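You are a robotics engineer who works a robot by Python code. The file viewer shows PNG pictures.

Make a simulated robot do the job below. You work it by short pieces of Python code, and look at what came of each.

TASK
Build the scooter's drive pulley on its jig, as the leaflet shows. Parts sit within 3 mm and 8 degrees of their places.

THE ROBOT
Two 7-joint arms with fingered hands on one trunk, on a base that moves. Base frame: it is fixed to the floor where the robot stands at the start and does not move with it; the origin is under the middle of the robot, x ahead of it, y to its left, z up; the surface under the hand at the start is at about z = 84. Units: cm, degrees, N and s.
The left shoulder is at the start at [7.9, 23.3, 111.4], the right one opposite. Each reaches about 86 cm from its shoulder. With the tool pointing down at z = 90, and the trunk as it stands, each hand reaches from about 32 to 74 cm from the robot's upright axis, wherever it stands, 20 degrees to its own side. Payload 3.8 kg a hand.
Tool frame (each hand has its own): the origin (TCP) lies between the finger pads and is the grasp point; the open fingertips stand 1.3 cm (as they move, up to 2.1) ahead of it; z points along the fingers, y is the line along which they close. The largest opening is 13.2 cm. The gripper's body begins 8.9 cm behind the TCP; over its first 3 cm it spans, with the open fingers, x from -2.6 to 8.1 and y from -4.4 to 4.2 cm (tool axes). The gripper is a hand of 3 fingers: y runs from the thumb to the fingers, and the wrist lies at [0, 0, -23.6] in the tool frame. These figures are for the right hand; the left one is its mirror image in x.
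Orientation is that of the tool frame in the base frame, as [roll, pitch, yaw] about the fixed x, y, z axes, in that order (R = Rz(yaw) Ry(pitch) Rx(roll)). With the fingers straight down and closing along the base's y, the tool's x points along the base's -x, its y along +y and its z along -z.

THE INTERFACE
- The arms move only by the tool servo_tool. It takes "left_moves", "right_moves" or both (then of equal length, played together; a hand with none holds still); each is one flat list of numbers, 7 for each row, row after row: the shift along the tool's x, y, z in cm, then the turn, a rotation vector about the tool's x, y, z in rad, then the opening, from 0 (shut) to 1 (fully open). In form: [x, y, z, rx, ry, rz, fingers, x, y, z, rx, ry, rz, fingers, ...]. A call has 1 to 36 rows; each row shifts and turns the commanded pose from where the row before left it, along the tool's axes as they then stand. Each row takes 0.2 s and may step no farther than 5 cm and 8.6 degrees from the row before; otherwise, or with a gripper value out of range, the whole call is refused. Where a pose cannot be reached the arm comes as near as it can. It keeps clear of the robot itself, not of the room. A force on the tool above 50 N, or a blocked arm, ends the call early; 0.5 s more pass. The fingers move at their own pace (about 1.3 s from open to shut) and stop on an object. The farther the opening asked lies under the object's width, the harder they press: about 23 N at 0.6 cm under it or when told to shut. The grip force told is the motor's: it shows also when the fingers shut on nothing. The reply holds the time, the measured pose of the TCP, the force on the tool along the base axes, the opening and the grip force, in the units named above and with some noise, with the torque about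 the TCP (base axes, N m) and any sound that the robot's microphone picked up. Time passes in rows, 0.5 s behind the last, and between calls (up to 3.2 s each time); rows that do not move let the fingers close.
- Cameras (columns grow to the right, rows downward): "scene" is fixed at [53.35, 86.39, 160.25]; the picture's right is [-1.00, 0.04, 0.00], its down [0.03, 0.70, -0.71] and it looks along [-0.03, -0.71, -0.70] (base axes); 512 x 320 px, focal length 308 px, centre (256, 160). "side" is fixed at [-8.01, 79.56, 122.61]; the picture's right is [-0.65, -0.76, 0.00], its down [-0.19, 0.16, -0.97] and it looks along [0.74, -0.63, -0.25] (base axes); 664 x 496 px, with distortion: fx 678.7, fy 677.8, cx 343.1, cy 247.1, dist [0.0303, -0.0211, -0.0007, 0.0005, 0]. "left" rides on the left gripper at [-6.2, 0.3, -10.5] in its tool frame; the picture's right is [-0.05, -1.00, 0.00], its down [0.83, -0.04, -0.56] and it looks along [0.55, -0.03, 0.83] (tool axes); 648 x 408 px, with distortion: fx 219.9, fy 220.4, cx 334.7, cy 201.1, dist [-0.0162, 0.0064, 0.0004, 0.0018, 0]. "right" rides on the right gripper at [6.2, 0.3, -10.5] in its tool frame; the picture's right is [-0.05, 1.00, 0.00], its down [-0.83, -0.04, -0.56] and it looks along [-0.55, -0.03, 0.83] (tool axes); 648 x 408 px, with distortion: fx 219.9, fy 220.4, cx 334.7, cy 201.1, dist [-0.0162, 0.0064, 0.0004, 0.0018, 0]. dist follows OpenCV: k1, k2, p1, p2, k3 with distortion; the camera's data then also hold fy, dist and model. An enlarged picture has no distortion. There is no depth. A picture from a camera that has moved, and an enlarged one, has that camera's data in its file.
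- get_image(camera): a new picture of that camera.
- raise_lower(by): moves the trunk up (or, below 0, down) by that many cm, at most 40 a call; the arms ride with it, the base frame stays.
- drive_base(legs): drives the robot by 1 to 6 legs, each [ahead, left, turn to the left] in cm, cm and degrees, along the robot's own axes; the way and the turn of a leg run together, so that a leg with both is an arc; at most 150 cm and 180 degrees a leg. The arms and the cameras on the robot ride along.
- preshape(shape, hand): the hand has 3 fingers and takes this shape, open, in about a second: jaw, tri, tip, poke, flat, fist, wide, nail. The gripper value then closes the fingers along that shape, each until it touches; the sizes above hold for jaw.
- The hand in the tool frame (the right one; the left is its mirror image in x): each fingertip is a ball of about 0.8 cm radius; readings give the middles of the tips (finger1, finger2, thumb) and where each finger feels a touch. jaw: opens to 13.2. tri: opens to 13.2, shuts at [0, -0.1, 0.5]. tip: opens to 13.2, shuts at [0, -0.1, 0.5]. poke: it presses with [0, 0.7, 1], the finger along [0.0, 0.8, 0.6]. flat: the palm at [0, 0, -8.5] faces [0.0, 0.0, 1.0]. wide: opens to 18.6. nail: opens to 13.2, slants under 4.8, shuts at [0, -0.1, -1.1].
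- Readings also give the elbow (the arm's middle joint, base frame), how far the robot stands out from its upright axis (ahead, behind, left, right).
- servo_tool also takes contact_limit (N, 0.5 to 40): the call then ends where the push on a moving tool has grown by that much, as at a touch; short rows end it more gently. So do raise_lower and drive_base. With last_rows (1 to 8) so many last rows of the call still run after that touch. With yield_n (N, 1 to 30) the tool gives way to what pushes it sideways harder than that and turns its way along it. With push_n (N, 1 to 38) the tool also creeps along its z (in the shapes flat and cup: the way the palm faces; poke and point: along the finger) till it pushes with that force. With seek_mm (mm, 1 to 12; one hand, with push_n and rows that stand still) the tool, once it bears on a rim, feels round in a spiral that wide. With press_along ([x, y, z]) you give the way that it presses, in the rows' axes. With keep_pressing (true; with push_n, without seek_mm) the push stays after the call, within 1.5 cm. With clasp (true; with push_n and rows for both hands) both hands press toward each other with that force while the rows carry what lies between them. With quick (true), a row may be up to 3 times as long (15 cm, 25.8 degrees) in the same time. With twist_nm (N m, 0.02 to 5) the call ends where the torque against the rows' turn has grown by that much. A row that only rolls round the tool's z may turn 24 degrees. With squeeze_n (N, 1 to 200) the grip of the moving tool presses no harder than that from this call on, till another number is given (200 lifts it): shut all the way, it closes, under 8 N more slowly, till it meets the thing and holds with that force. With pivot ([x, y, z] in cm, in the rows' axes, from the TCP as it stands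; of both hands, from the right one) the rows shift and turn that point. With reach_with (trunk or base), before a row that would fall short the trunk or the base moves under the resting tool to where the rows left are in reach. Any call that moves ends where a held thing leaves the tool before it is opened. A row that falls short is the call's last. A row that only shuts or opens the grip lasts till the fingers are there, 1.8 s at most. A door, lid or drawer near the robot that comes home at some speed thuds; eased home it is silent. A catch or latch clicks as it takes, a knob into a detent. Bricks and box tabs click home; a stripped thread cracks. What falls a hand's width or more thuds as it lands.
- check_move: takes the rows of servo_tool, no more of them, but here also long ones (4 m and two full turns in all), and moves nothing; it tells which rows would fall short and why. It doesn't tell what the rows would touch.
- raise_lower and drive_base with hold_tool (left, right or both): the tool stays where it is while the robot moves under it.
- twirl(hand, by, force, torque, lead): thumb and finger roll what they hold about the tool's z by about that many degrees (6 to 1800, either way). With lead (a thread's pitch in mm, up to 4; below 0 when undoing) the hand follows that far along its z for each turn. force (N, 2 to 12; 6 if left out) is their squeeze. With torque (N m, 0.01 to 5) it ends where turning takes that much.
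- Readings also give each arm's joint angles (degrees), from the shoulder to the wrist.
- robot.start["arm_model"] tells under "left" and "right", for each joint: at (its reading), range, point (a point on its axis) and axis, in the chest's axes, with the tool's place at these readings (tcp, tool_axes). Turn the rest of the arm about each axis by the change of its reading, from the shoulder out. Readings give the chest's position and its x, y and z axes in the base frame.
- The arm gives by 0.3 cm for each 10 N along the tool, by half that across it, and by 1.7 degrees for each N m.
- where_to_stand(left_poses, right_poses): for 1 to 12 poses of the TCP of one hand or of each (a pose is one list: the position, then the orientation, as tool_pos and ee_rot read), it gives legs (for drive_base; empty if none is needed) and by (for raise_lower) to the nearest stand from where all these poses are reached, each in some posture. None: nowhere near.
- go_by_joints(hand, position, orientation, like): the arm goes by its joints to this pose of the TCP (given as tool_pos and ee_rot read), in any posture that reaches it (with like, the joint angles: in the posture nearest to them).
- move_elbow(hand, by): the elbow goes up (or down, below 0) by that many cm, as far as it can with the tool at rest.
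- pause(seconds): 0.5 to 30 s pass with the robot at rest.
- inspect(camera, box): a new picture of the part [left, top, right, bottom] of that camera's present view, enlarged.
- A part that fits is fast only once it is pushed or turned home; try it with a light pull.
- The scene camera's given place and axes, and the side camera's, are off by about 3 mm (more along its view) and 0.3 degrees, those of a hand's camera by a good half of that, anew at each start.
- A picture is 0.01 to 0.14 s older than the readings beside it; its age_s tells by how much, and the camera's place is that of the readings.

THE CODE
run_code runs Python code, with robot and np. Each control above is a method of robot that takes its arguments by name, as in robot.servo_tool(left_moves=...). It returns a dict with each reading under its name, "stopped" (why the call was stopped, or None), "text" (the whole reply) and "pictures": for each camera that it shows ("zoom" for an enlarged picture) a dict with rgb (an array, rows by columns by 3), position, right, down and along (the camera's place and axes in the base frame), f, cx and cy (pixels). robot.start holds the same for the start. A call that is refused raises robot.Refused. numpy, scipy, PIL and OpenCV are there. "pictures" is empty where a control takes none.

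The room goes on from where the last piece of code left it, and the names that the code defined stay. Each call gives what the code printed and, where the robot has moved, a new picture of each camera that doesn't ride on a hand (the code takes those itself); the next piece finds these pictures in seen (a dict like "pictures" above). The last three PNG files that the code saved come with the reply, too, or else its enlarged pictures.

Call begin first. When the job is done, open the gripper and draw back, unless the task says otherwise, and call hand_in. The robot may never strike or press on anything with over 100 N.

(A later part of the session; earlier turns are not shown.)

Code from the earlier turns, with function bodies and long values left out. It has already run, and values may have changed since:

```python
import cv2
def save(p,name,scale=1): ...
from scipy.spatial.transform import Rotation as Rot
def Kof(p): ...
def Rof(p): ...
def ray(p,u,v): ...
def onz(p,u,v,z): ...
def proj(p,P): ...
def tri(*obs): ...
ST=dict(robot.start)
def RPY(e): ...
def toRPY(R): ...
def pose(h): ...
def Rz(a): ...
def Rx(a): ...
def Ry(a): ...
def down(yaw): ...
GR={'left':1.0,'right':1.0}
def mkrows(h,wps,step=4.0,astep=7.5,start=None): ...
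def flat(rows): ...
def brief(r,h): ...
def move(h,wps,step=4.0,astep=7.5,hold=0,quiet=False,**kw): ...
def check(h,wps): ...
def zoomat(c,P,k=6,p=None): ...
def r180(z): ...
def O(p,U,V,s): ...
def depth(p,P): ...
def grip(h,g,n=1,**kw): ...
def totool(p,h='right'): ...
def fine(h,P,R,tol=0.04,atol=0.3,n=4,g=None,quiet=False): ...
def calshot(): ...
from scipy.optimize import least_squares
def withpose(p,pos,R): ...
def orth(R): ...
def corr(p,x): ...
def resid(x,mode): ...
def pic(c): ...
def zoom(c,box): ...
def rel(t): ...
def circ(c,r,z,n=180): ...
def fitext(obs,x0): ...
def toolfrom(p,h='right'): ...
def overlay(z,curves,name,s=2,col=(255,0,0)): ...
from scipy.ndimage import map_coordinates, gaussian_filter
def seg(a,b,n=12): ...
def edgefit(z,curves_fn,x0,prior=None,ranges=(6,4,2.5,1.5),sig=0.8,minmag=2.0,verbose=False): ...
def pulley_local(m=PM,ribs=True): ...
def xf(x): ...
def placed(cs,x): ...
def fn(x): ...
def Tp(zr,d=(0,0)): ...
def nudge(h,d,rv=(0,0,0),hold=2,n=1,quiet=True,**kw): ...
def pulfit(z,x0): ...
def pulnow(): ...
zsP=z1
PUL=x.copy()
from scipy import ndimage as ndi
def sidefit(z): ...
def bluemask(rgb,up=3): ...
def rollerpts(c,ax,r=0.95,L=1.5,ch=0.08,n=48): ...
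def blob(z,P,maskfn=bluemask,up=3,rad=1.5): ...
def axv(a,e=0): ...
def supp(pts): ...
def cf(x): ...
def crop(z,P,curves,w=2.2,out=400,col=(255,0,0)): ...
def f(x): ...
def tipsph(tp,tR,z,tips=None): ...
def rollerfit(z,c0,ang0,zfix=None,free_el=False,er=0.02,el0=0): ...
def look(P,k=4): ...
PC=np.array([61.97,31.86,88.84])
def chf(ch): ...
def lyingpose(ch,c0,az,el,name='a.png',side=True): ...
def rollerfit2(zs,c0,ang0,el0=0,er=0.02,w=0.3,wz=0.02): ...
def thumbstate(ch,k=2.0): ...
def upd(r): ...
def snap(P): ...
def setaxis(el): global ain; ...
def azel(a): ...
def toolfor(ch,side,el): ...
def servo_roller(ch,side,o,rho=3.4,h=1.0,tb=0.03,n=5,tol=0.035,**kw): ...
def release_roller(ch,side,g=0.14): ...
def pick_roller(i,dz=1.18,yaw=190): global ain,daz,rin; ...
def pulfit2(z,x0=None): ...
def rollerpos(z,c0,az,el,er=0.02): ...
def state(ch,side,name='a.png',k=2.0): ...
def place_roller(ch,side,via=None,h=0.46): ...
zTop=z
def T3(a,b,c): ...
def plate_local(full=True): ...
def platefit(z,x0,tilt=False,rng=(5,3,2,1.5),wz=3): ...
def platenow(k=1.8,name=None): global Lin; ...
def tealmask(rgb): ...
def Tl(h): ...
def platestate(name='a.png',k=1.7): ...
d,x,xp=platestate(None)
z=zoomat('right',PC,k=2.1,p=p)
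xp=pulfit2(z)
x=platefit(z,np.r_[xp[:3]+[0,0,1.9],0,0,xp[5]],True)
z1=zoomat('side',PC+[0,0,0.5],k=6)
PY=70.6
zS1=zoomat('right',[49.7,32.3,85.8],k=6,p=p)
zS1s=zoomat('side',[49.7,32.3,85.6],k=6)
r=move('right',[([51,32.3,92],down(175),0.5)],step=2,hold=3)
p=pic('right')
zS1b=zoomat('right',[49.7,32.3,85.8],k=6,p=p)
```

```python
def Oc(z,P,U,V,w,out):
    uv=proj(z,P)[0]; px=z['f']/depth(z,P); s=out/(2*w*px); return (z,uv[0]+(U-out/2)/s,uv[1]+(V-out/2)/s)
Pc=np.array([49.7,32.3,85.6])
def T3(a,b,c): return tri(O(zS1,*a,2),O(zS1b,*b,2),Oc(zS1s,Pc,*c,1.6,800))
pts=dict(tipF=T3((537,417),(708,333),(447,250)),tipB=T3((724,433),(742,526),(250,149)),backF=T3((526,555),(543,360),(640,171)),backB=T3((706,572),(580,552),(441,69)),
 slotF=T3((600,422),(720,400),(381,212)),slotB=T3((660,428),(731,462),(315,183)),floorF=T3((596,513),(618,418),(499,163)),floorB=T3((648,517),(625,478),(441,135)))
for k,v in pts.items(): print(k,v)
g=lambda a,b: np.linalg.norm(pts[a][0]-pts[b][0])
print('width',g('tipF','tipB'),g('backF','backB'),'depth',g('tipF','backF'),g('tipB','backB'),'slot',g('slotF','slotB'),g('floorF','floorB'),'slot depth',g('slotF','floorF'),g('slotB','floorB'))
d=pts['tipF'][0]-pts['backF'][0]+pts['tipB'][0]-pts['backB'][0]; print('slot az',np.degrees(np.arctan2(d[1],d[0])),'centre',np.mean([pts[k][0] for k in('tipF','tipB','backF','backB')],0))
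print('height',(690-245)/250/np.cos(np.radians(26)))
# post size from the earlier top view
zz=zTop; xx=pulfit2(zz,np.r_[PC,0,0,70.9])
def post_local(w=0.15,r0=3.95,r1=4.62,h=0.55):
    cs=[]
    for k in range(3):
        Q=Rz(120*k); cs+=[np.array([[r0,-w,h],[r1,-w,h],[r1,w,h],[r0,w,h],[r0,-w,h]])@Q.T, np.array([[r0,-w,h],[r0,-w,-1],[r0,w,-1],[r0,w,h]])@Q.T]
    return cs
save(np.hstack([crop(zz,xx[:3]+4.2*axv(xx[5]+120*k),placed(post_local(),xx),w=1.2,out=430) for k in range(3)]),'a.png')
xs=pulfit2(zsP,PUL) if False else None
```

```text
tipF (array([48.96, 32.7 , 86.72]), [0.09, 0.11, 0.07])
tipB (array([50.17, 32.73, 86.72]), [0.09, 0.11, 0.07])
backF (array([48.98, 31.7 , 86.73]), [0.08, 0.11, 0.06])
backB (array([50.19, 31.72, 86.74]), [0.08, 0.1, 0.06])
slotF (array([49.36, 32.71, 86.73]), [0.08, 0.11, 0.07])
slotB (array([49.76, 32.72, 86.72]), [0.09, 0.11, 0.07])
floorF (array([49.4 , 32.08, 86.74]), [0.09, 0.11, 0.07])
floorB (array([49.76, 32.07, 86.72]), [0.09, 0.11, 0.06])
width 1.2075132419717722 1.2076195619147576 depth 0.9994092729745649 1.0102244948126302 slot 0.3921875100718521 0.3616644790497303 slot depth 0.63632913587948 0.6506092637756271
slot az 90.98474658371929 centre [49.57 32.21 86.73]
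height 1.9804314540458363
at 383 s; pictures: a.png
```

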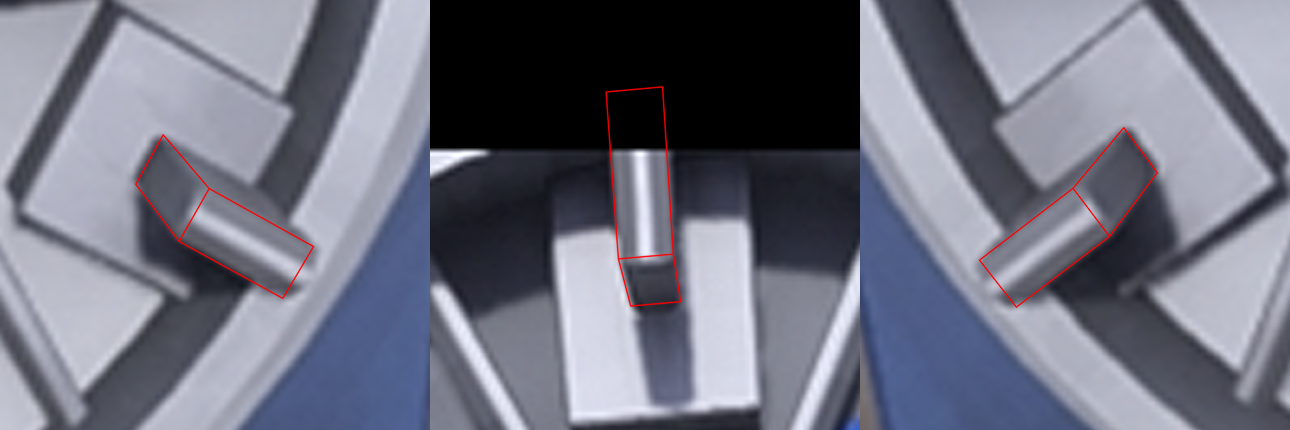

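```python
def edgefit2(zs,curves_fn,x0,prior=None,ranges=(6,4,2.5,1.5),sig=0.8,minmag=2.5,masks=None):
    imgs=[np.stack([gaussian_filter(z['rgb'][...,i].astype(float),sig) for i in range(3)],0) for z in zs]; x=np.array(x0,float)
    for rg in ranges:
        D=[]
        for j,(z,img) in enumerate(zip(zs,imgs)):
            Hh,Ww=img.shape[1:]; T=[];N=[];W=[]
            for c in curves_fn(x,j):
                uv=proj(z,c); t=np.gradient(uv,axis=0); t/=np.linalg.norm(t,axis=1)[:,None]+1e-9; n=np.c_[-t[:,1],t[:,0]]
                s=np.arange(-rg-0.5,rg+0.51,0.25); P=uv[:,None,:]+s[None,:,None]*n[:,None,:]
                v=np.stack([map_coordinates(img[i],[P[...,1],P[...,0]],order=1,mode='nearest') for i in range(3)],0)
                g=np.linalg.norm(v[:,:,4:]-v[:,:,:-4],axis=0)/np.sqrt(3); ss=s[2:-2]
                k=np.argmax(g*np.exp(-0.5*(ss/rg)**2)[None],1); m=g[np.arange(len(k)),k]; tt=uv+ss[k][:,None]*n
                ok=(m>minmag)&(k>0)&(k<len(ss)-1)&(uv[:,0]>2)&(uv[:,0]<Ww-3)&(uv[:,1]>2)&(uv[:,1]<Hh-3)
                if masks is not None: ok&=map_coordinates(masks[j].astype(float),[tt[:,1],tt[:,0]],order=0,mode='nearest')>0.5
                T.append(tt);N.append(n);W.append(ok*np.minimum(m/8,1))
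            D.append((np.vstack(T),np.vstack(N),np.concatenate(W)))
        def f(x):
            o=[]
            for j,(z,(T,N,W)) in enumerate(zip(zs,D)):
                e=((proj(z,np.vstack(curves_fn(x,j)))-T)*N).sum(1)*W; o.append(np.sign(e)*np.sqrt(2*0.7*(np.sqrt(0.49+e*e)-0.7)+1e-12))
            if prior: o.append(prior(x))
            return np.concatenate(o)
        x=least_squares(f,x).x
    return x
def orangemask(rgb,up=1):
    f=(cv2.resize(rgb,None,fx=up,fy=up,interpolation=cv2.INTER_CUBIC) if up>1 else rgb).astype(float); return (f[...,0]>1.5*f[...,1]+6)&(f[...,0]>2.0*f[...,2])
def slider_local(cam):
    O_=np.array([[-.5,-.6],[.5,-.6],[.5,-.19],[-.14,-.19],[-.14,.19],[.5,.19],[.5,.6],[-.5,.6]]); cs=[]
    def S(a,b):
        a=np.array(a,float);b=np.array(b,float);L=np.linalg.norm(b-a); m=0.06/L; return np.linspace(a+(b-a)*m,b-(b-a)*m,max(3,int(L/0.07)))
    for i in range(8): cs.append(S([*O_[i],0],[*O_[(i+1)%8],0]))
    vis={'+x':cam[0]>0.5,'-x':cam[0]<-0.5,'+y':cam[1]>0.6,'-y':cam[1]<-0.6}
    for sx in(-1,1):
        for sy in(-1,1):
            if vis['+x' if sx>0 else '-x'] or vis['+y' if sy>0 else '-y']: cs.append(S([.5*sx,.6*sy,0],[.5*sx,.6*sy,-1.85]))
    for sy in(-1,1):
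        if vis['+y' if sy>0 else '-y']: cs.append(S([-.5,.6*sy,-1.87],[.5,.6*sy,-1.87]))
    if vis['-x']: cs+=[S([-.5,s*.27,-2],[-.5,s*.52,-2]) for s in(-1,1)]+[S([-.5,-.2,-1.87],[-.5,.2,-1.87])]
    if vis['+x']: cs+=[S([.5,s*.27,-2],[.5,s*.52,-2]) for s in(-1,1)]+[S([.5,s*.19,0],[.5,s*.19,-1.85]) for s in(-1,1)]
    return cs
def slider_curves(z,x):
    Q,t=xf(x); return placed(slider_local(Q.T@(z['position']-t)),x)
def sliderfit(zs,x0,wz=200,wt=30,ranges=(10,6,4,2.5,1.5),search=0.3):
    x0=np.array(x0,float); Q,t=xf(x0); loc=[slider_local(Q.T@(z['position']-t)) for z in zs]
    masks=[ndi.binary_dilation(orangemask(z['rgb']),iterations=3) for z in zs]
    offs=[]
    for z,L in zip(zs,loc):   # coarse image shift from the orange blob
        m=orangemask(z['rgb']); uv=proj(z,np.vstack(placed(L,x0))); hull=np.zeros(m.shape,np.uint8); cv2.fillConvexPoly(hull,cv2.convexHull(uv.astype(np.float32)).astype(np.int32),1)
        px=z['f']/depth(z,t); R_=int(search*px)+1; f=z['rgb'].astype(float); teal=(f[...,1]>1.25*f[...,0]+4)&(f[...,1]>0.78*f[...,2]); sc_=np.where(m,1.,np.where(teal,0,-1.)).astype(np.float32)
        res=cv2.matchTemplate(np.pad(sc_,R_),hull.astype(np.float32),cv2.TM_CCORR); k=np.unravel_index(res.argmax(),res.shape); offs.append(Rof(z)@np.array([k[1]-R_,k[0]-R_,0])/px)
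    w=x0[:3]-zs[0]['position']; d0=offs[0]-w*offs[0][2]/w[2]; xi=x0.copy(); xi[:3]+=d0
    ex=[] if len(zs)==1 else list((Rof(zs[1]).T@(offs[1]-d0))[:2])
    def cf(x,j): return placed(loc[j],x[:6]) if j==0 else [c+Rof(zs[1])@np.r_[x[6:8],0] for c in placed(loc[j],x[:6])]
    pr=lambda x: np.r_[(x[2]-x0[2])*wz,(x[3:5]-x0[3:5])*wt,x[6:]*8]
    return edgefit2(zs,cf,np.r_[xi,ex],prior=pr,ranges=ranges,masks=masks)
SL=[np.array([49.57,32.21,86.62,0,0,91.0])]
print(sliderfit([zS1],SL[0]),sliderfit([zS1b],SL[0]),sliderfit([zS1b],SL[0],wz=2,wt=0.1))
BETA=27.5; sin_=np.array([0.6,-0.02,0.2])
xs=SL[0]; Rs=down(xs[5]+180-BETA)
r=move('right',[(xs[:3]+[0,0,6]-Rs@sin_,Rs,0.125),(xs[:3]+[0,0,2.0]-Rs@sin_,Rs,0.125)],step=2,hold=3,squeeze_n=10)
z,tp,tR=look(xs[:3]-[0,0,1],k=5); x=sliderfit([z],xs); print(x,tR.T@(x[:3]-tp),r['right_fingertips'])
_=overlay(z,slider_curves(z,x),'a.png',col=(0,255,0))
```

```text
[49.54 32.07 86.62 -0.   -0.   90.36] [49.67 32.28 86.62  0.01  0.01 91.16] [49.64 32.29 86.73 -1.43  0.   90.36]
t=385.9 right pos [49.8  32.74 88.78] rot [ 179.9   -0.2 -116.6] F [-0.2 -0.2 -0.3] w 1.63 grip 0.1 | stopped: None
   >> right joints allow a turn about the tool's z of: [260.0, -120.0]
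[49.58 32.25 86.62  0.    0.01 89.67] [ 0.51 -0.24  2.3 ] [[1.13, 1.64, 0.54], [-1.17, 1.62, 0.55], [0.05, -1.65, 0.39]]
at 386 s; pictures: scene, side, a.png
```

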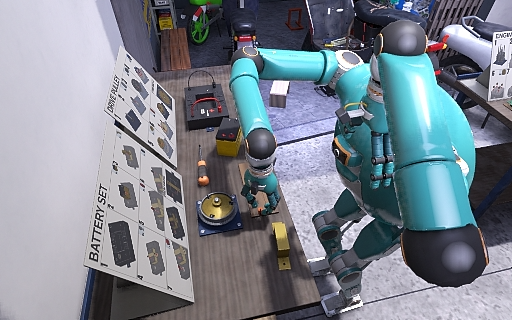

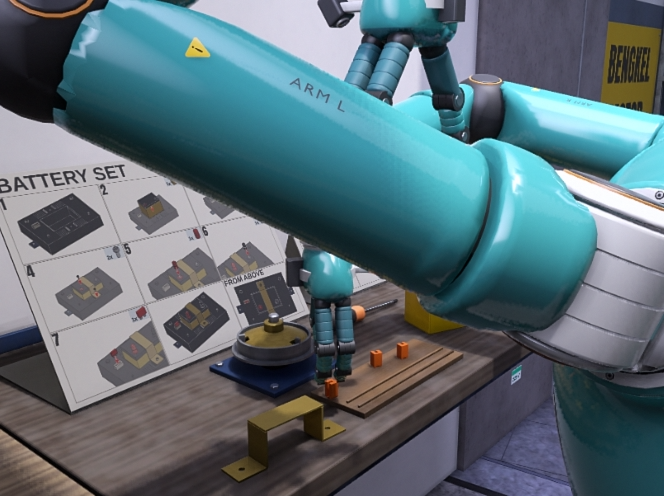

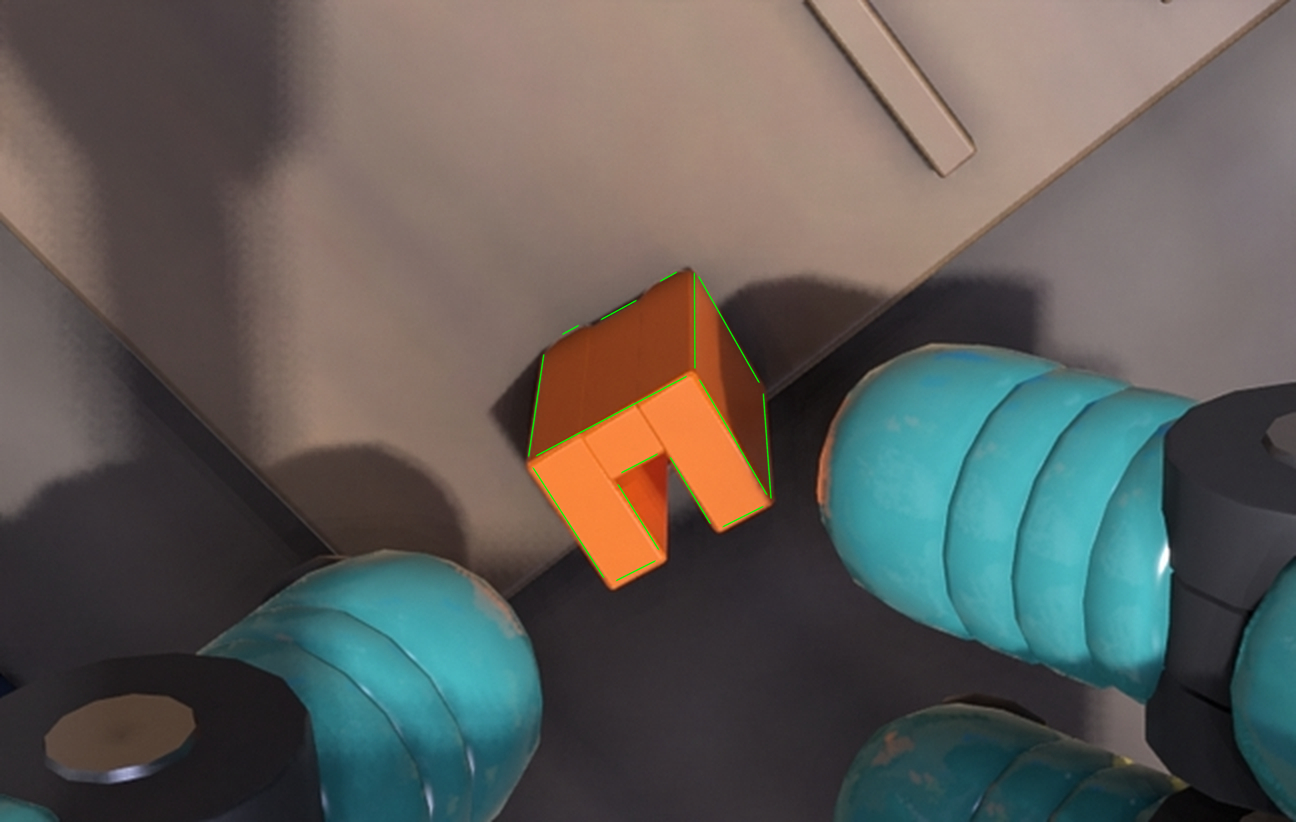

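```python
print(pose('right'), GR, sin_, BETA)
```

```text
(array([49.8 , 32.74, 88.78]), array([[-0.45, -0.89, -0.  ],
       [-0.89,  0.45, -0.  ],
       [ 0.  ,  0.  , -1.  ]])) {'left': 1.0, 'right': 0.125} [ 0.6  -0.02  0.2 ] 27.5
at 386 s; pictures: none, as the robot has not moved
```

```python
z,tp,tR=look(x[:3],k=5)
res=sliderfit([z],x)
print(type(res), res if not isinstance(res,tuple) else res[0])
xx=res[0] if isinstance(res,tuple) else res
print('tool',tp,toRPY(tR), 'in tool',tR.T@(xx[:3]-tp))
from PIL import Image
Image.fromarray(np.hstack([crop(z,xx[:3],slider_curves(z,xx[:6]),w=3,out=600),crop(z,xx[:3],[],w=3,out=600)])).save('a.png')
```

```text
<class 'numpy.ndarray'> [49.58 32.25 86.63  0.01  0.03 89.68]
tool [49.6  32.83 88.92] [ 179.83   -0.36 -116.34] in tool [ 0.51 -0.24  2.3 ]
at 386 s; pictures: a.png
```

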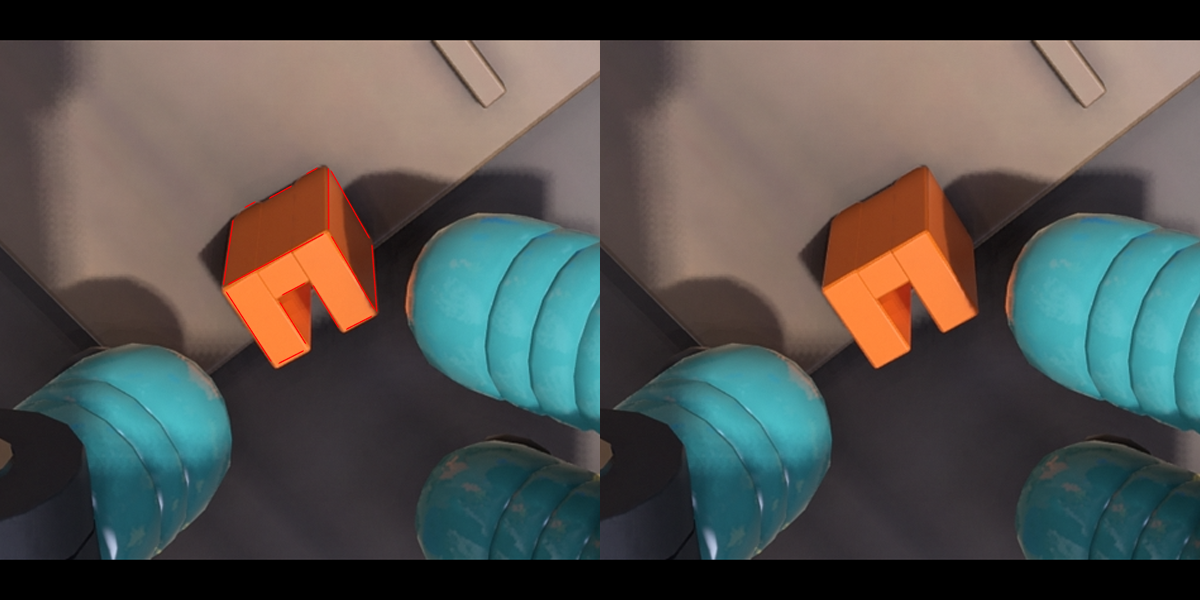

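```python
def sl_look(x,k=5,name='a.png',**kw):
    z,tp,tR=look(x[:3],k=k); xx=sliderfit([z],x[:6],**kw); q=tR.T@(xx[:3]-tp)
    print('slider',xx,'in tool',q,'yawdiff',(xx[5]+180-BETA-toRPY(tR)[2]+180)%360-180)
    if name: Image.fromarray(np.hstack([crop(z,xx[:3],slider_curves(z,xx[:6]),w=3,out=600),crop(z,xx[:3],[],w=3,out=600)])).save(name)
    return xx,q,z,tp,tR
x=xx
q=tR.T@(x[:3]-tp)
dy=(x[5]+180-BETA-toRPY(tR)[2]+180)%360-180
nudge('right',tR@(q-sin_-np.array([0,0,0.9])),rv=(0,0,dy),n=2,contact_limit=3,quiet=False)
x,q,z,tp,tR=sl_look(x)
```

```text
t=387.0 right pos [50.06 32.74 87.73] rot [ 179.9   -0.3 -117.7] F [-0.1 -0.1  0.2] w 1.63 grip 0.0 | stopped: None
   >> right joints allow a turn about the tool's z of: [260.0, -120.0]
slider [49.66 32.06 86.63  0.01  0.03 90.14] in tool [ 0.53 -0.    1.07] yawdiff 0.3885803316120473
at 387 s; pictures: scene, side, a.png
```

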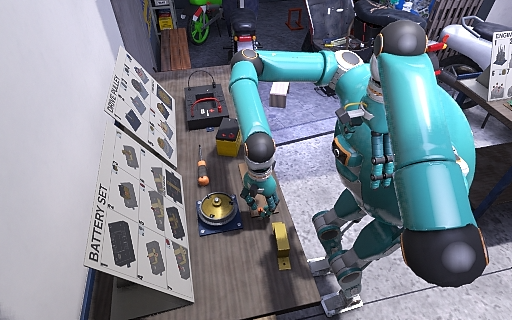

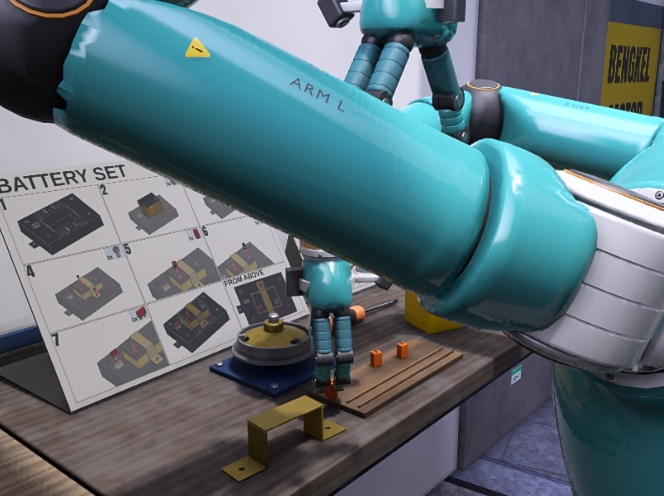

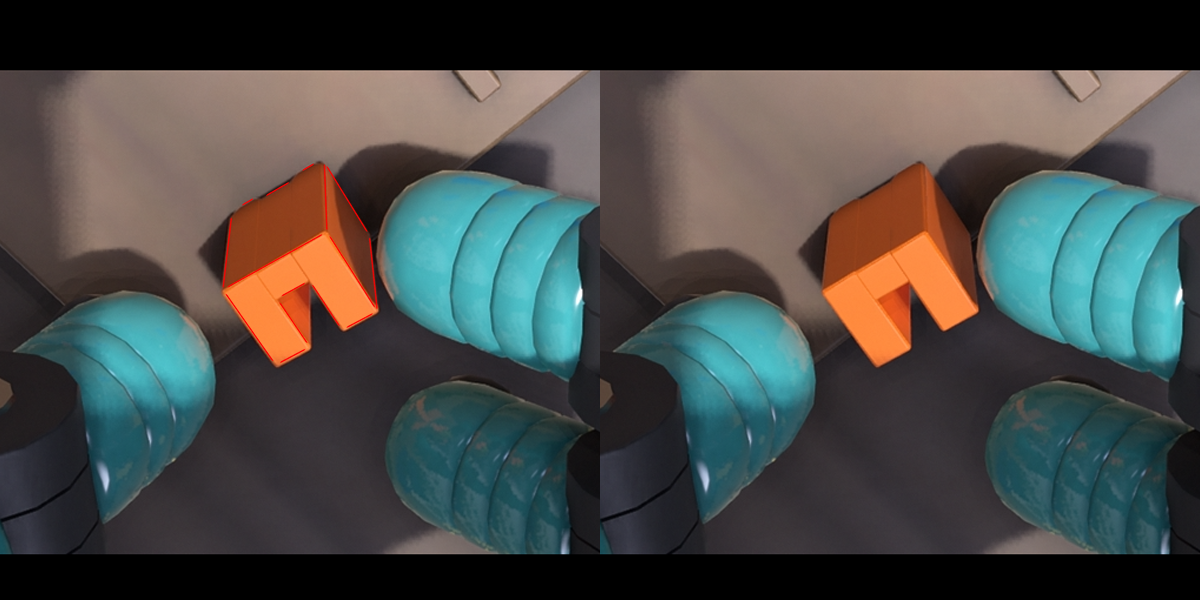

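```python
nudge('right',tR@(q-sin_),rv=(0,0,0.3),n=2,contact_limit=3,quiet=False)
x,q,z,tp,tR=sl_look(x)
p=pic('side'); zs=zoomat('side',x[:3]+[0,0,-0.5],k=6,p=p); save(zs,'b.png',1)
print({k:v for k,v in ST.items() if k.startswith('right') and 'tip' in k})
```

```text
t=388.0 right pos [50.18 32.86 86.87] rot [ 179.9   -0.4 -117.7] F [ 0.4  0.4 -0.8] w 1.63 grip 0.0 | stopped: None
   >> right joints allow a turn about the tool's z of: [260.0, -120.0]
slider [49.54 32.04 86.63  0.02  0.02 90.16] in tool [0.79 0.03 0.09] yawdiff 0.416933860453355
{'right_fingertips': [[1.13, 1.64, 0.54], [-1.17, 1.62, 0.55], [0.05, -1.65, 0.39]]}
at 388 s; pictures: scene, side, a.png, b.png
```

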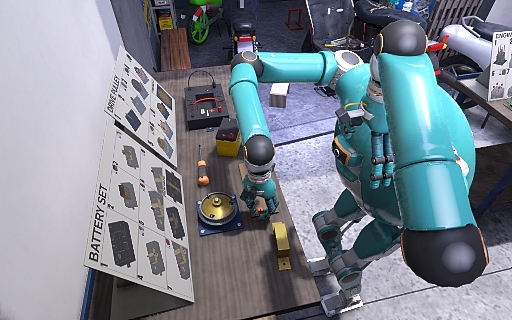

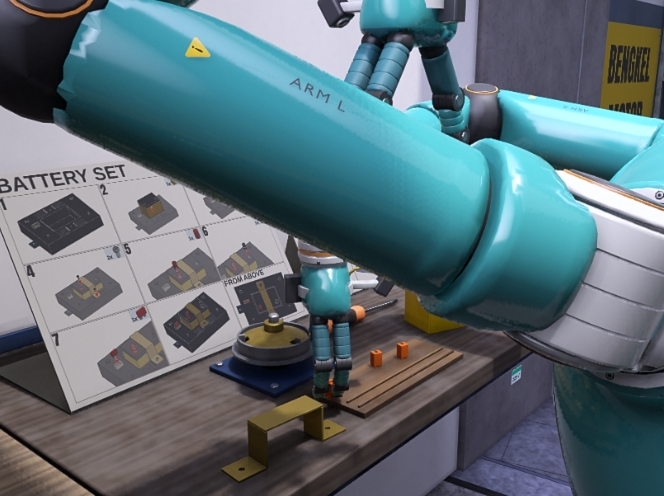

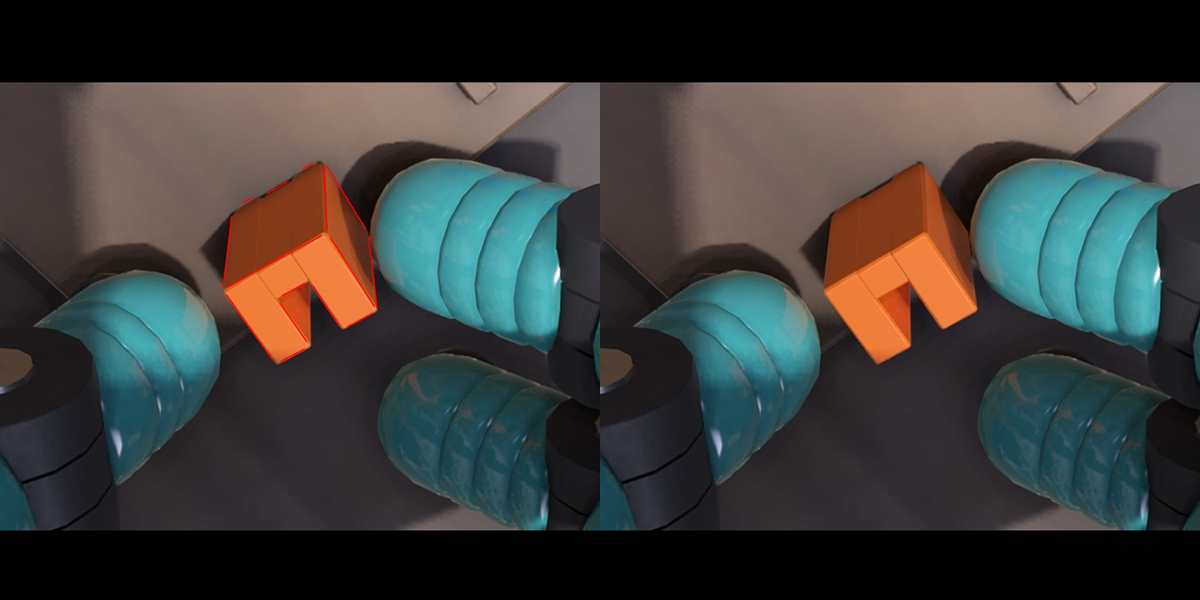

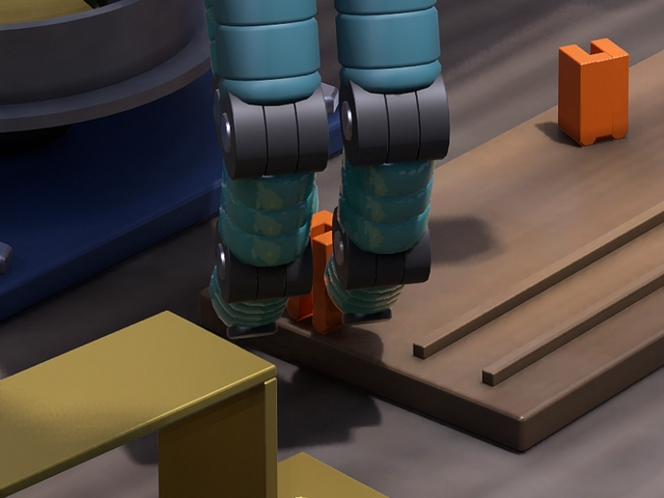

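```python
L=[toolfrom(pic('right')) for _ in range(6)]
for a,b in L: print(a,toRPY(b))
```

```text
[49.94 32.73 86.72] [ 179.85   -0.38 -117.76]
[49.94 32.73 86.72] [ 179.85   -0.38 -117.76]
[49.94 32.73 86.72] [ 179.85   -0.38 -117.76]
[49.94 32.73 86.72] [ 179.85   -0.38 -117.76]
[49.94 32.73 86.72] [ 179.85   -0.38 -117.76]
[49.94 32.73 86.72] [ 179.85   -0.38 -117.76]
at 388 s; pictures: none, as the robot has not moved
```

```python
xf_=sliderfit([z],x,wz=3); print('free z',xf_, tR.T@(xf_[:3]-tp))
e=q-sin_; e[2]=0
nudge('right',tR@(e*0.7),n=1,quiet=False)
x,q,z,tp,tR=sl_look(x)
xf_=sliderfit([z],x,wz=3); print('free z',xf_, tR.T@(xf_[:3]-tp), tp)
```

```text
free z [49.54 32.03 86.66  0.02  0.01 90.14] [0.8  0.03 0.07]
t=388.7 right pos [49.96 32.64 86.93] rot [ 179.9   -0.3 -117.7] F [ 1.1  0.  -0.9] w 1.63 grip 0.0 | stopped: None
   >> right joints allow a turn about the tool's z of: [260.0, -120.0]
slider [49.72 32.12 86.64  0.02  0.02 90.15] in tool [ 0.62 -0.02  0.18] yawdiff 0.4229155055159026
free z [49.69 32.08 86.73  0.03  0.01 90.16] [ 0.67 -0.01  0.09] [49.99 32.67 86.81]
at 389 s; pictures: scene, side, a.png
```

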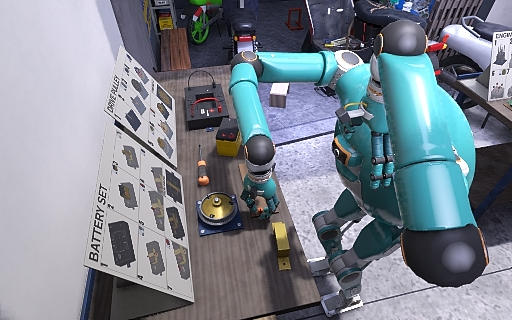

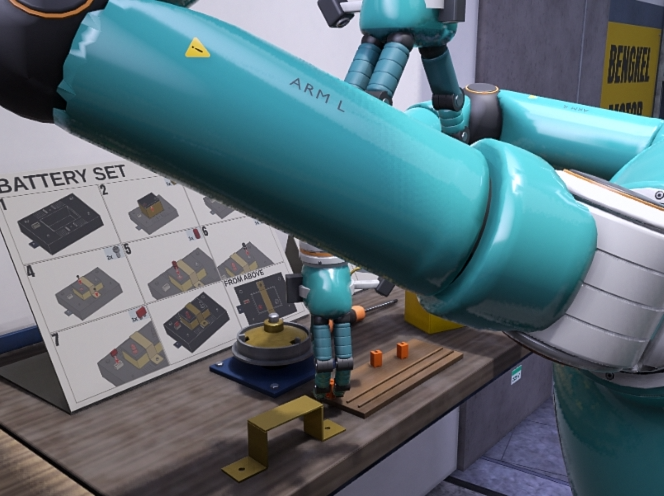

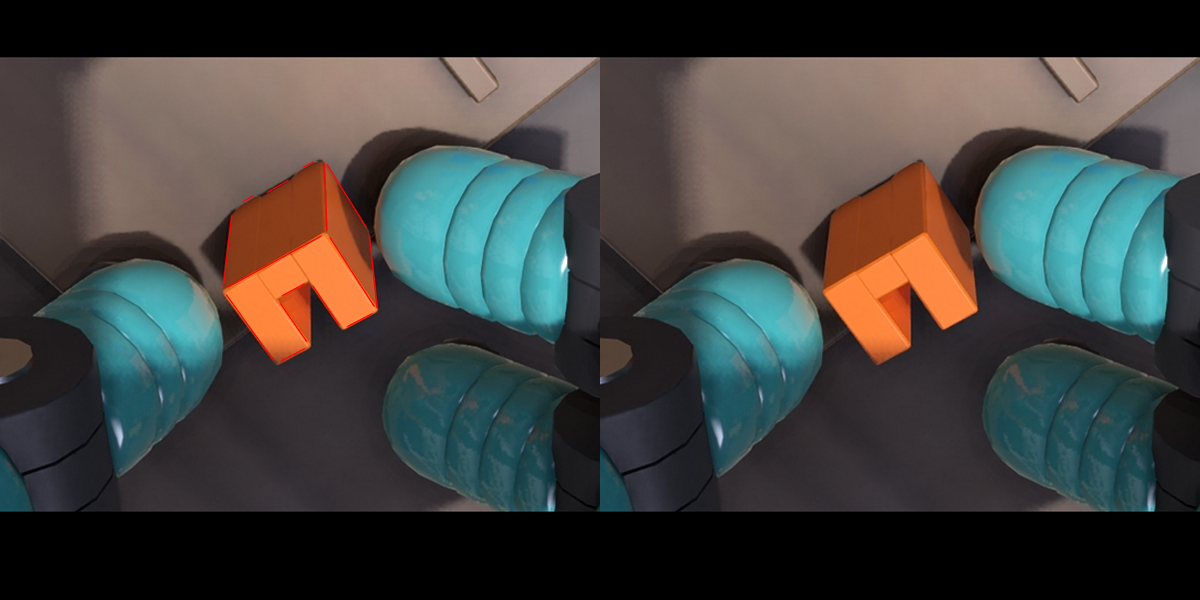

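```python
r=grip('right',0.0,n=1,squeeze_n=3)
print(r['text'][:1200])
x,q,z,tp,tR=sl_look(x,wz=5,wt=2)
p=pic('side'); zs=zoomat('side',x[:3]+[0,0,-0.5],k=6,p=p); save(zs,'b.png',1)
```

```text
t=389.8 right pos [49.94 32.63 86.95] rot [ 179.9   -0.3 -117.7] F [-0.1  0.2  0.3] w 0.21 grip 2.9 | stopped: None
   >> right joints allow a turn about the tool's z of: [260.0, -120.0]
{'right_fingertips': [[1.19, 1.2, 0.63], [-1.18, 0.6, 0.56], [-0.03, -1.18, 0.46]], 'right_touch': [[0.8, 0.56, 0.6], None, [0.41, -0.45, 0.52]]}
time: 389.8
left_tool_pos: [29.21, 41.2, 115.64]
left_ee_rot: [-180.0, -0.1, -169.9]
left_contact_force: [0.1, 0.9, -0.5]
left_mean force: [0.13, 0.11, 0.04]
left_moment: [-0.01, -0.02, -0.01]
left_width: 13.19
left_finger_force: 0.0
left_shape: jaw
left_fingertips: [[-1.21, 7.4, 0.48], [1.21, 7.41, 0.47], [0.05, -7.55, 0.4]]
left_joint angles: [129.5, 75.9, -35.0, 127.9, -32.3, 114.5, 13.1]
left_elbow: [28.94, 67.29, 124.69]
right_tool_pos: [49.94, 32.63, 86.95]
right_ee_rot: [179.9, -0.3, -117.7]
right_contact_force: [-0.1, 0.2, 0.3]
right_mean force: [-0.19, -0.14, 0.35]
right_moment: [-0.01, -0.02, 0.05]
right_width: 0.21
right_finger_force: 2.9
right_shape: jaw
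right_fingertips: [[1.19, 1.2, 0.63], [-1.18, 0.6, 0.56], [-0.03, -1.18, 0.46]]
right_touch: [[0.8, 0.56, 0.6], -, [0.41, -0.45, 0.52]]
right_joint angles: [123.5, 29.8, -87.7, 95.4, 100.3, -77.9, -51.9]
right_elbow: [52.41, 3.51, 116.41]
right joints allow a turn about the tool's z of: [260.0, -120.0]
trunk travel left (down, up): [-39.8, 8.3]
robot x, y, heading: [9.13, 18.15, 10.1]
stands out: [48.4, 28.0, 52.3, 30.6]
chest position: [12.63, 18.89, 109.47]
chest axes: [[0.8963, 0.1598, -0.4135], [-0.1755, 0.9845, 0.0
slider [49.62 32.12 86.72 -0.08 -3.   92.5 ] in tool [0.65 0.06 0.12] yawdiff 2.763585194494908
at 390 s; pictures: scene, side, a.png, b.png
```

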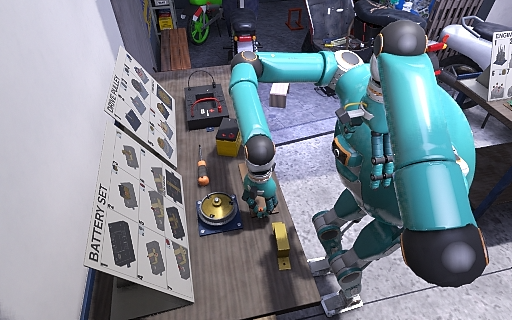

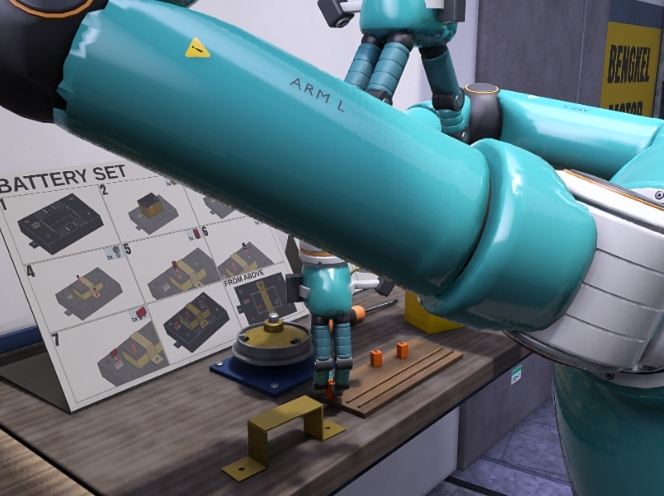

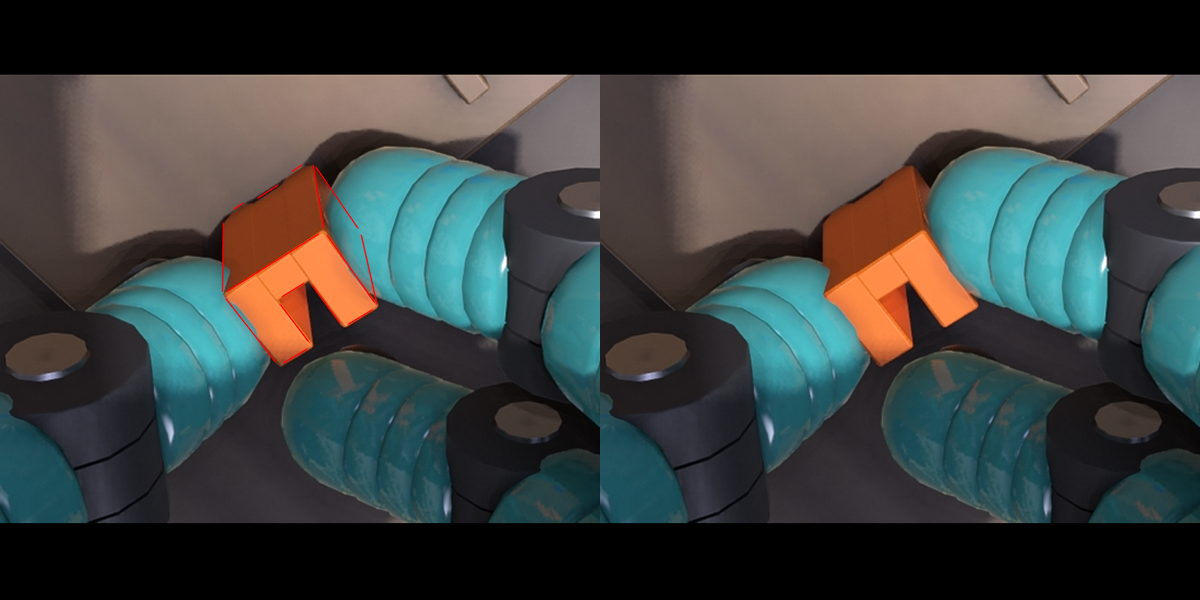

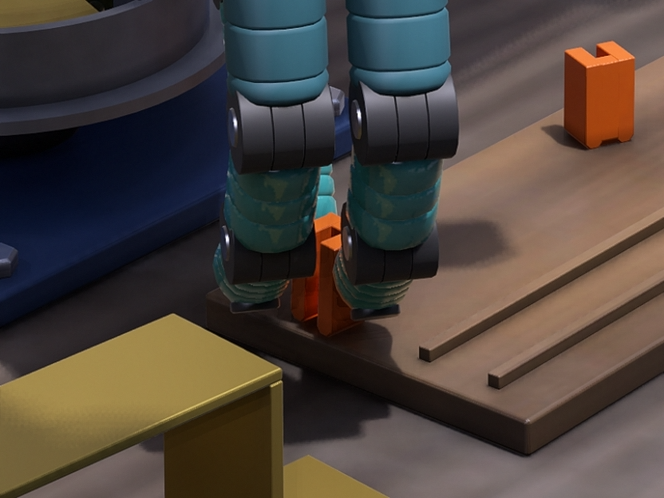

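```python
xin=q.copy(); Qin=tR.T@xf(x)[0]
def x_from(Q,t):
    # invert xf numerically
    from scipy.optimize import least_squares
    az=np.degrees(np.arctan2(Q[1,0],Q[0,0]))
    f=lambda a:(xf(np.r_[t,a])[0]-Q).ravel()
    return np.r_[t,least_squares(f,[0,0,az]).x]
print(x_from(xf(x)[0],x[:3]))
r=nudge('right',[0,0,4.0],n=6,quiet=False); print(ST.get('right_touch'),ST['right_fingertips'])
def inhand(side=True,name='a.png',wz=5,wt=1):
    global xin,Qin
    p=pic('right'); tp,tR=toolfrom(p); x0=x_from(tR@Qin,tp+tR@xin)
    z=zoomat('right',x0[:3],k=5,p=p); zs=[z]
    if side: zs.append(zoomat('side',x0[:3]+[0,0,-1],k=6))
    xx=sliderfit(zs,x0,wz=wz,wt=wt); print('fit',xx)
    xin=tR.T@(xx[:3]-tp); Qin=tR.T@xf(xx[:6])[0]; print('xin',xin,'axis in tool',Qin[:,2],'yawoff',(xx[5]+180-BETA-toRPY(tR)[2]+180)%360-180)
    ims=[crop(z,xx[:3],slider_curves(z,xx[:6]),w=2.2,out=550)]
    if side:
        o=Rof(zs[1])@np.r_[xx[6:8],0]; ims.append(crop(zs[1],xx[:3]+[0,0,-1],[c+o for c in slider_curves(zs[1],xx[:6])],w=2.2,out=550))
    if name: Image.fromarray(np.hstack(ims)).save(name)
    return xx,zs,tp,tR
xx,zs,tp,tR=inhand()
```

```text
[49.62 32.12 86.72 -0.08 -3.   92.5 ]
t=391.6 right pos [49.95 32.61 90.93] rot [ 179.8   -0.4 -117.7] F [ 0.5 -0.7 -0.6] w 0.2 grip 3.2 | stopped: None
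   >> right joints allow a turn about the tool's z of: [260.0, -120.0]
[[0.86, 0.61, 0.49], None, [0.42, -0.48, 0.45]] [[1.19, 1.2, 0.63], [-1.18, 0.6, 0.56], [-0.03, -1.18, 0.46]]
fit [49.63 32.04 90.76  0.45 -3.62 92.24  0.02  0.16]
xin [0.63 0.07 0.18] axis in tool [ 0.04  0.05 -1.  ] yawoff 2.444885696346546
at 392 s; pictures: scene, side, a.png
```

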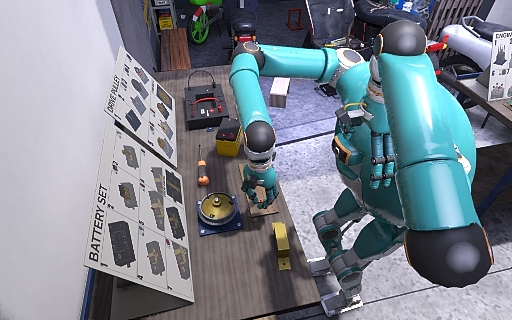

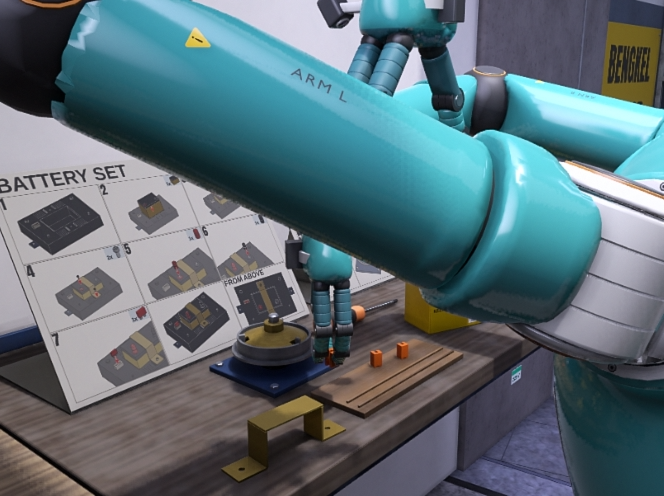

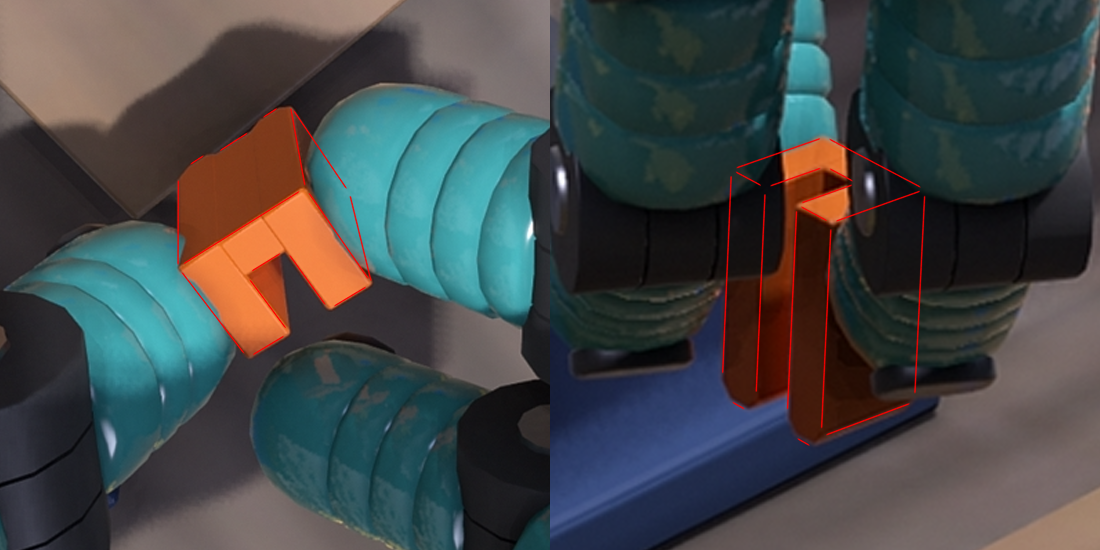

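```python
def tool_for(A,r,htop,t=0):
    R=Rz(A)@Qin.T; P=PC+chf(A)@np.array([r,t,htop]); return P-R@xin,R
A=70.6
p1,R1=tool_for(A,3.98,3.6); print(p1,toRPY(R1))
p0,R0=pose('right')
wps=[(np.r_[p0[:2],95.0],R0,0.0),(np.r_[p1[:2],95.0],R1,0.0),(p1,R1,0.0)]
print(check('right',wps))
```

```text
[63.83 35.97 92.59] [ 176.86   -2.4  -139.27]
every row is in reach
right fingertips at the last pose, as now bent (base frame): [[62.1, 36.2, 92.1], [64.3, 37.3, 92.1], [64.5, 35.2, 92.2]]
{'stopped': None, 'text': 'every row is in reach\nright fingertips at the last pose, as now bent (base frame): [[62.1, 36.2, 92.1], [64.3, 37.3, 92.1], [64.5, 35.2, 92.2]]', 'every row is in reach': '', 'right fingertips at the last pose, as now bent (base frame)': [[62.1, 36.2, 92.1], [64.3, 37.3, 92.1], [64.5, 35.2, 92.2]], 'pictures': {}}
at 392 s; pictures: scene, side
```

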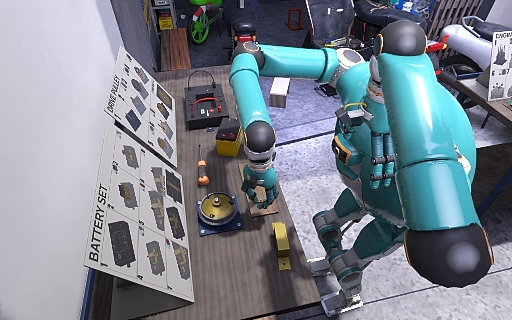

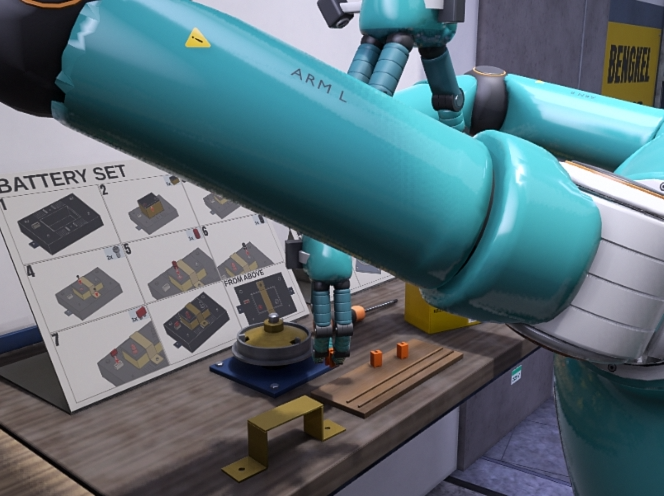

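```python
r=move('right',wps,step=2.0,astep=5,hold=2); print(ST.get('right_touch'))
def slstate(A,side=False,k=2.4,wz=10,wt=2,name='a.png',refit=True):
    global xin,Qin
    p=pic('right'); tp,tR=toolfrom(p); x0=x_from(tR@Qin,tp+tR@xin)
    z=zoomat('right',x0[:3],k=5,p=p); zs=[z]
    if side: zs.append(zoomat('side',x0[:3]+[0,0,-1],k=6))
    xx=sliderfit(zs,x0,wz=wz,wt=wt,search=0.15)
    xi=tR.T@(xx[:3]-tp); Qi=tR.T@xf(xx[:6])[0]
    print('in hand',xi,'axis',Qi[:,2],'dRot',np.degrees(Rot.from_matrix(Qi@Qin.T).as_rotvec()))
    if refit: xin,Qin=xi,Qi
    zp=zoomat('right',(PC+x0[:3])/2*[1,1,0]+[0,0,PC[2]],k=2.0,p=p); xp=pulfit2(zp); a=A+xp[5]-PY
    xq=platefit(zp,np.r_[xp[:3]+[0,0,PLH],0,0,xp[5]]) if 'PLH' in globals() else None
    F=chf(a); Q,t=xf(xx[:6]); top=F.T@(t-xp[:3]); bot=F.T@(t-2*Q[:,2]-xp[:3])
    print('pulley',xp,'\n top (r,t,h)',top,'bot',bot,'yaw err',(xx[5]-a+180)%360-180)
    if xq is not None: print(' plate rel',F.T@(xq[:3]-xp[:3]),xq[5]-xp[5])
    cs=placed(post_local(),xp)+placed(pulley_local(),xp)
    ims=[crop(zp,PC+F@[3.0,0,0],cs+slider_curves(zp,xx[:6]),w=3.6,out=600),crop(z,t,slider_curves(z,xx[:6]),w=2.4,out=600)]
    if side:
        o=Rof(zs[1])@np.r_[xx[6:8],0]; ims.append(crop(zs[1],t+[0,0,-1.3],[c+o for c in slider_curves(zs[1],xx[:6])],w=2.6,out=600))
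    if name: Image.fromarray(np.hstack(ims)).save(name)
    return dict(top=top,bot=bot,F=F,xx=xx,xp=xp,a=a,zp=zp,z=z,zs=zs,tp=tp,tR=tR,Q=Q)
s=slstate(A,side=True)
save(s['zp'],'b.png',2)
```

```text
t=394.7 right pos [63.84 36.01 92.68] rot [ 177.    -2.  -138.9] F [-0.4  0.2 -0.6] w 0.2 grip 3.1 | stopped: None
   >> right joints allow a turn about the tool's z of: [250.0, -100.0]
[[0.84, 0.65, 0.56], None, [0.32, -0.39, 0.49]]
in hand [0.61 0.07 0.21] axis [ 0.04  0.05 -1.  ] dRot [-0.19 -0.    0.37]
pulley [61.98 31.86 88.89  0.    0.   70.8 ] 
 top (r,t,h) [4.05 0.05 3.64] bot [4.06 0.05 1.64] yaw err -0.23282422480318132
at 395 s; pictures: scene, side, a.png, b.png
```

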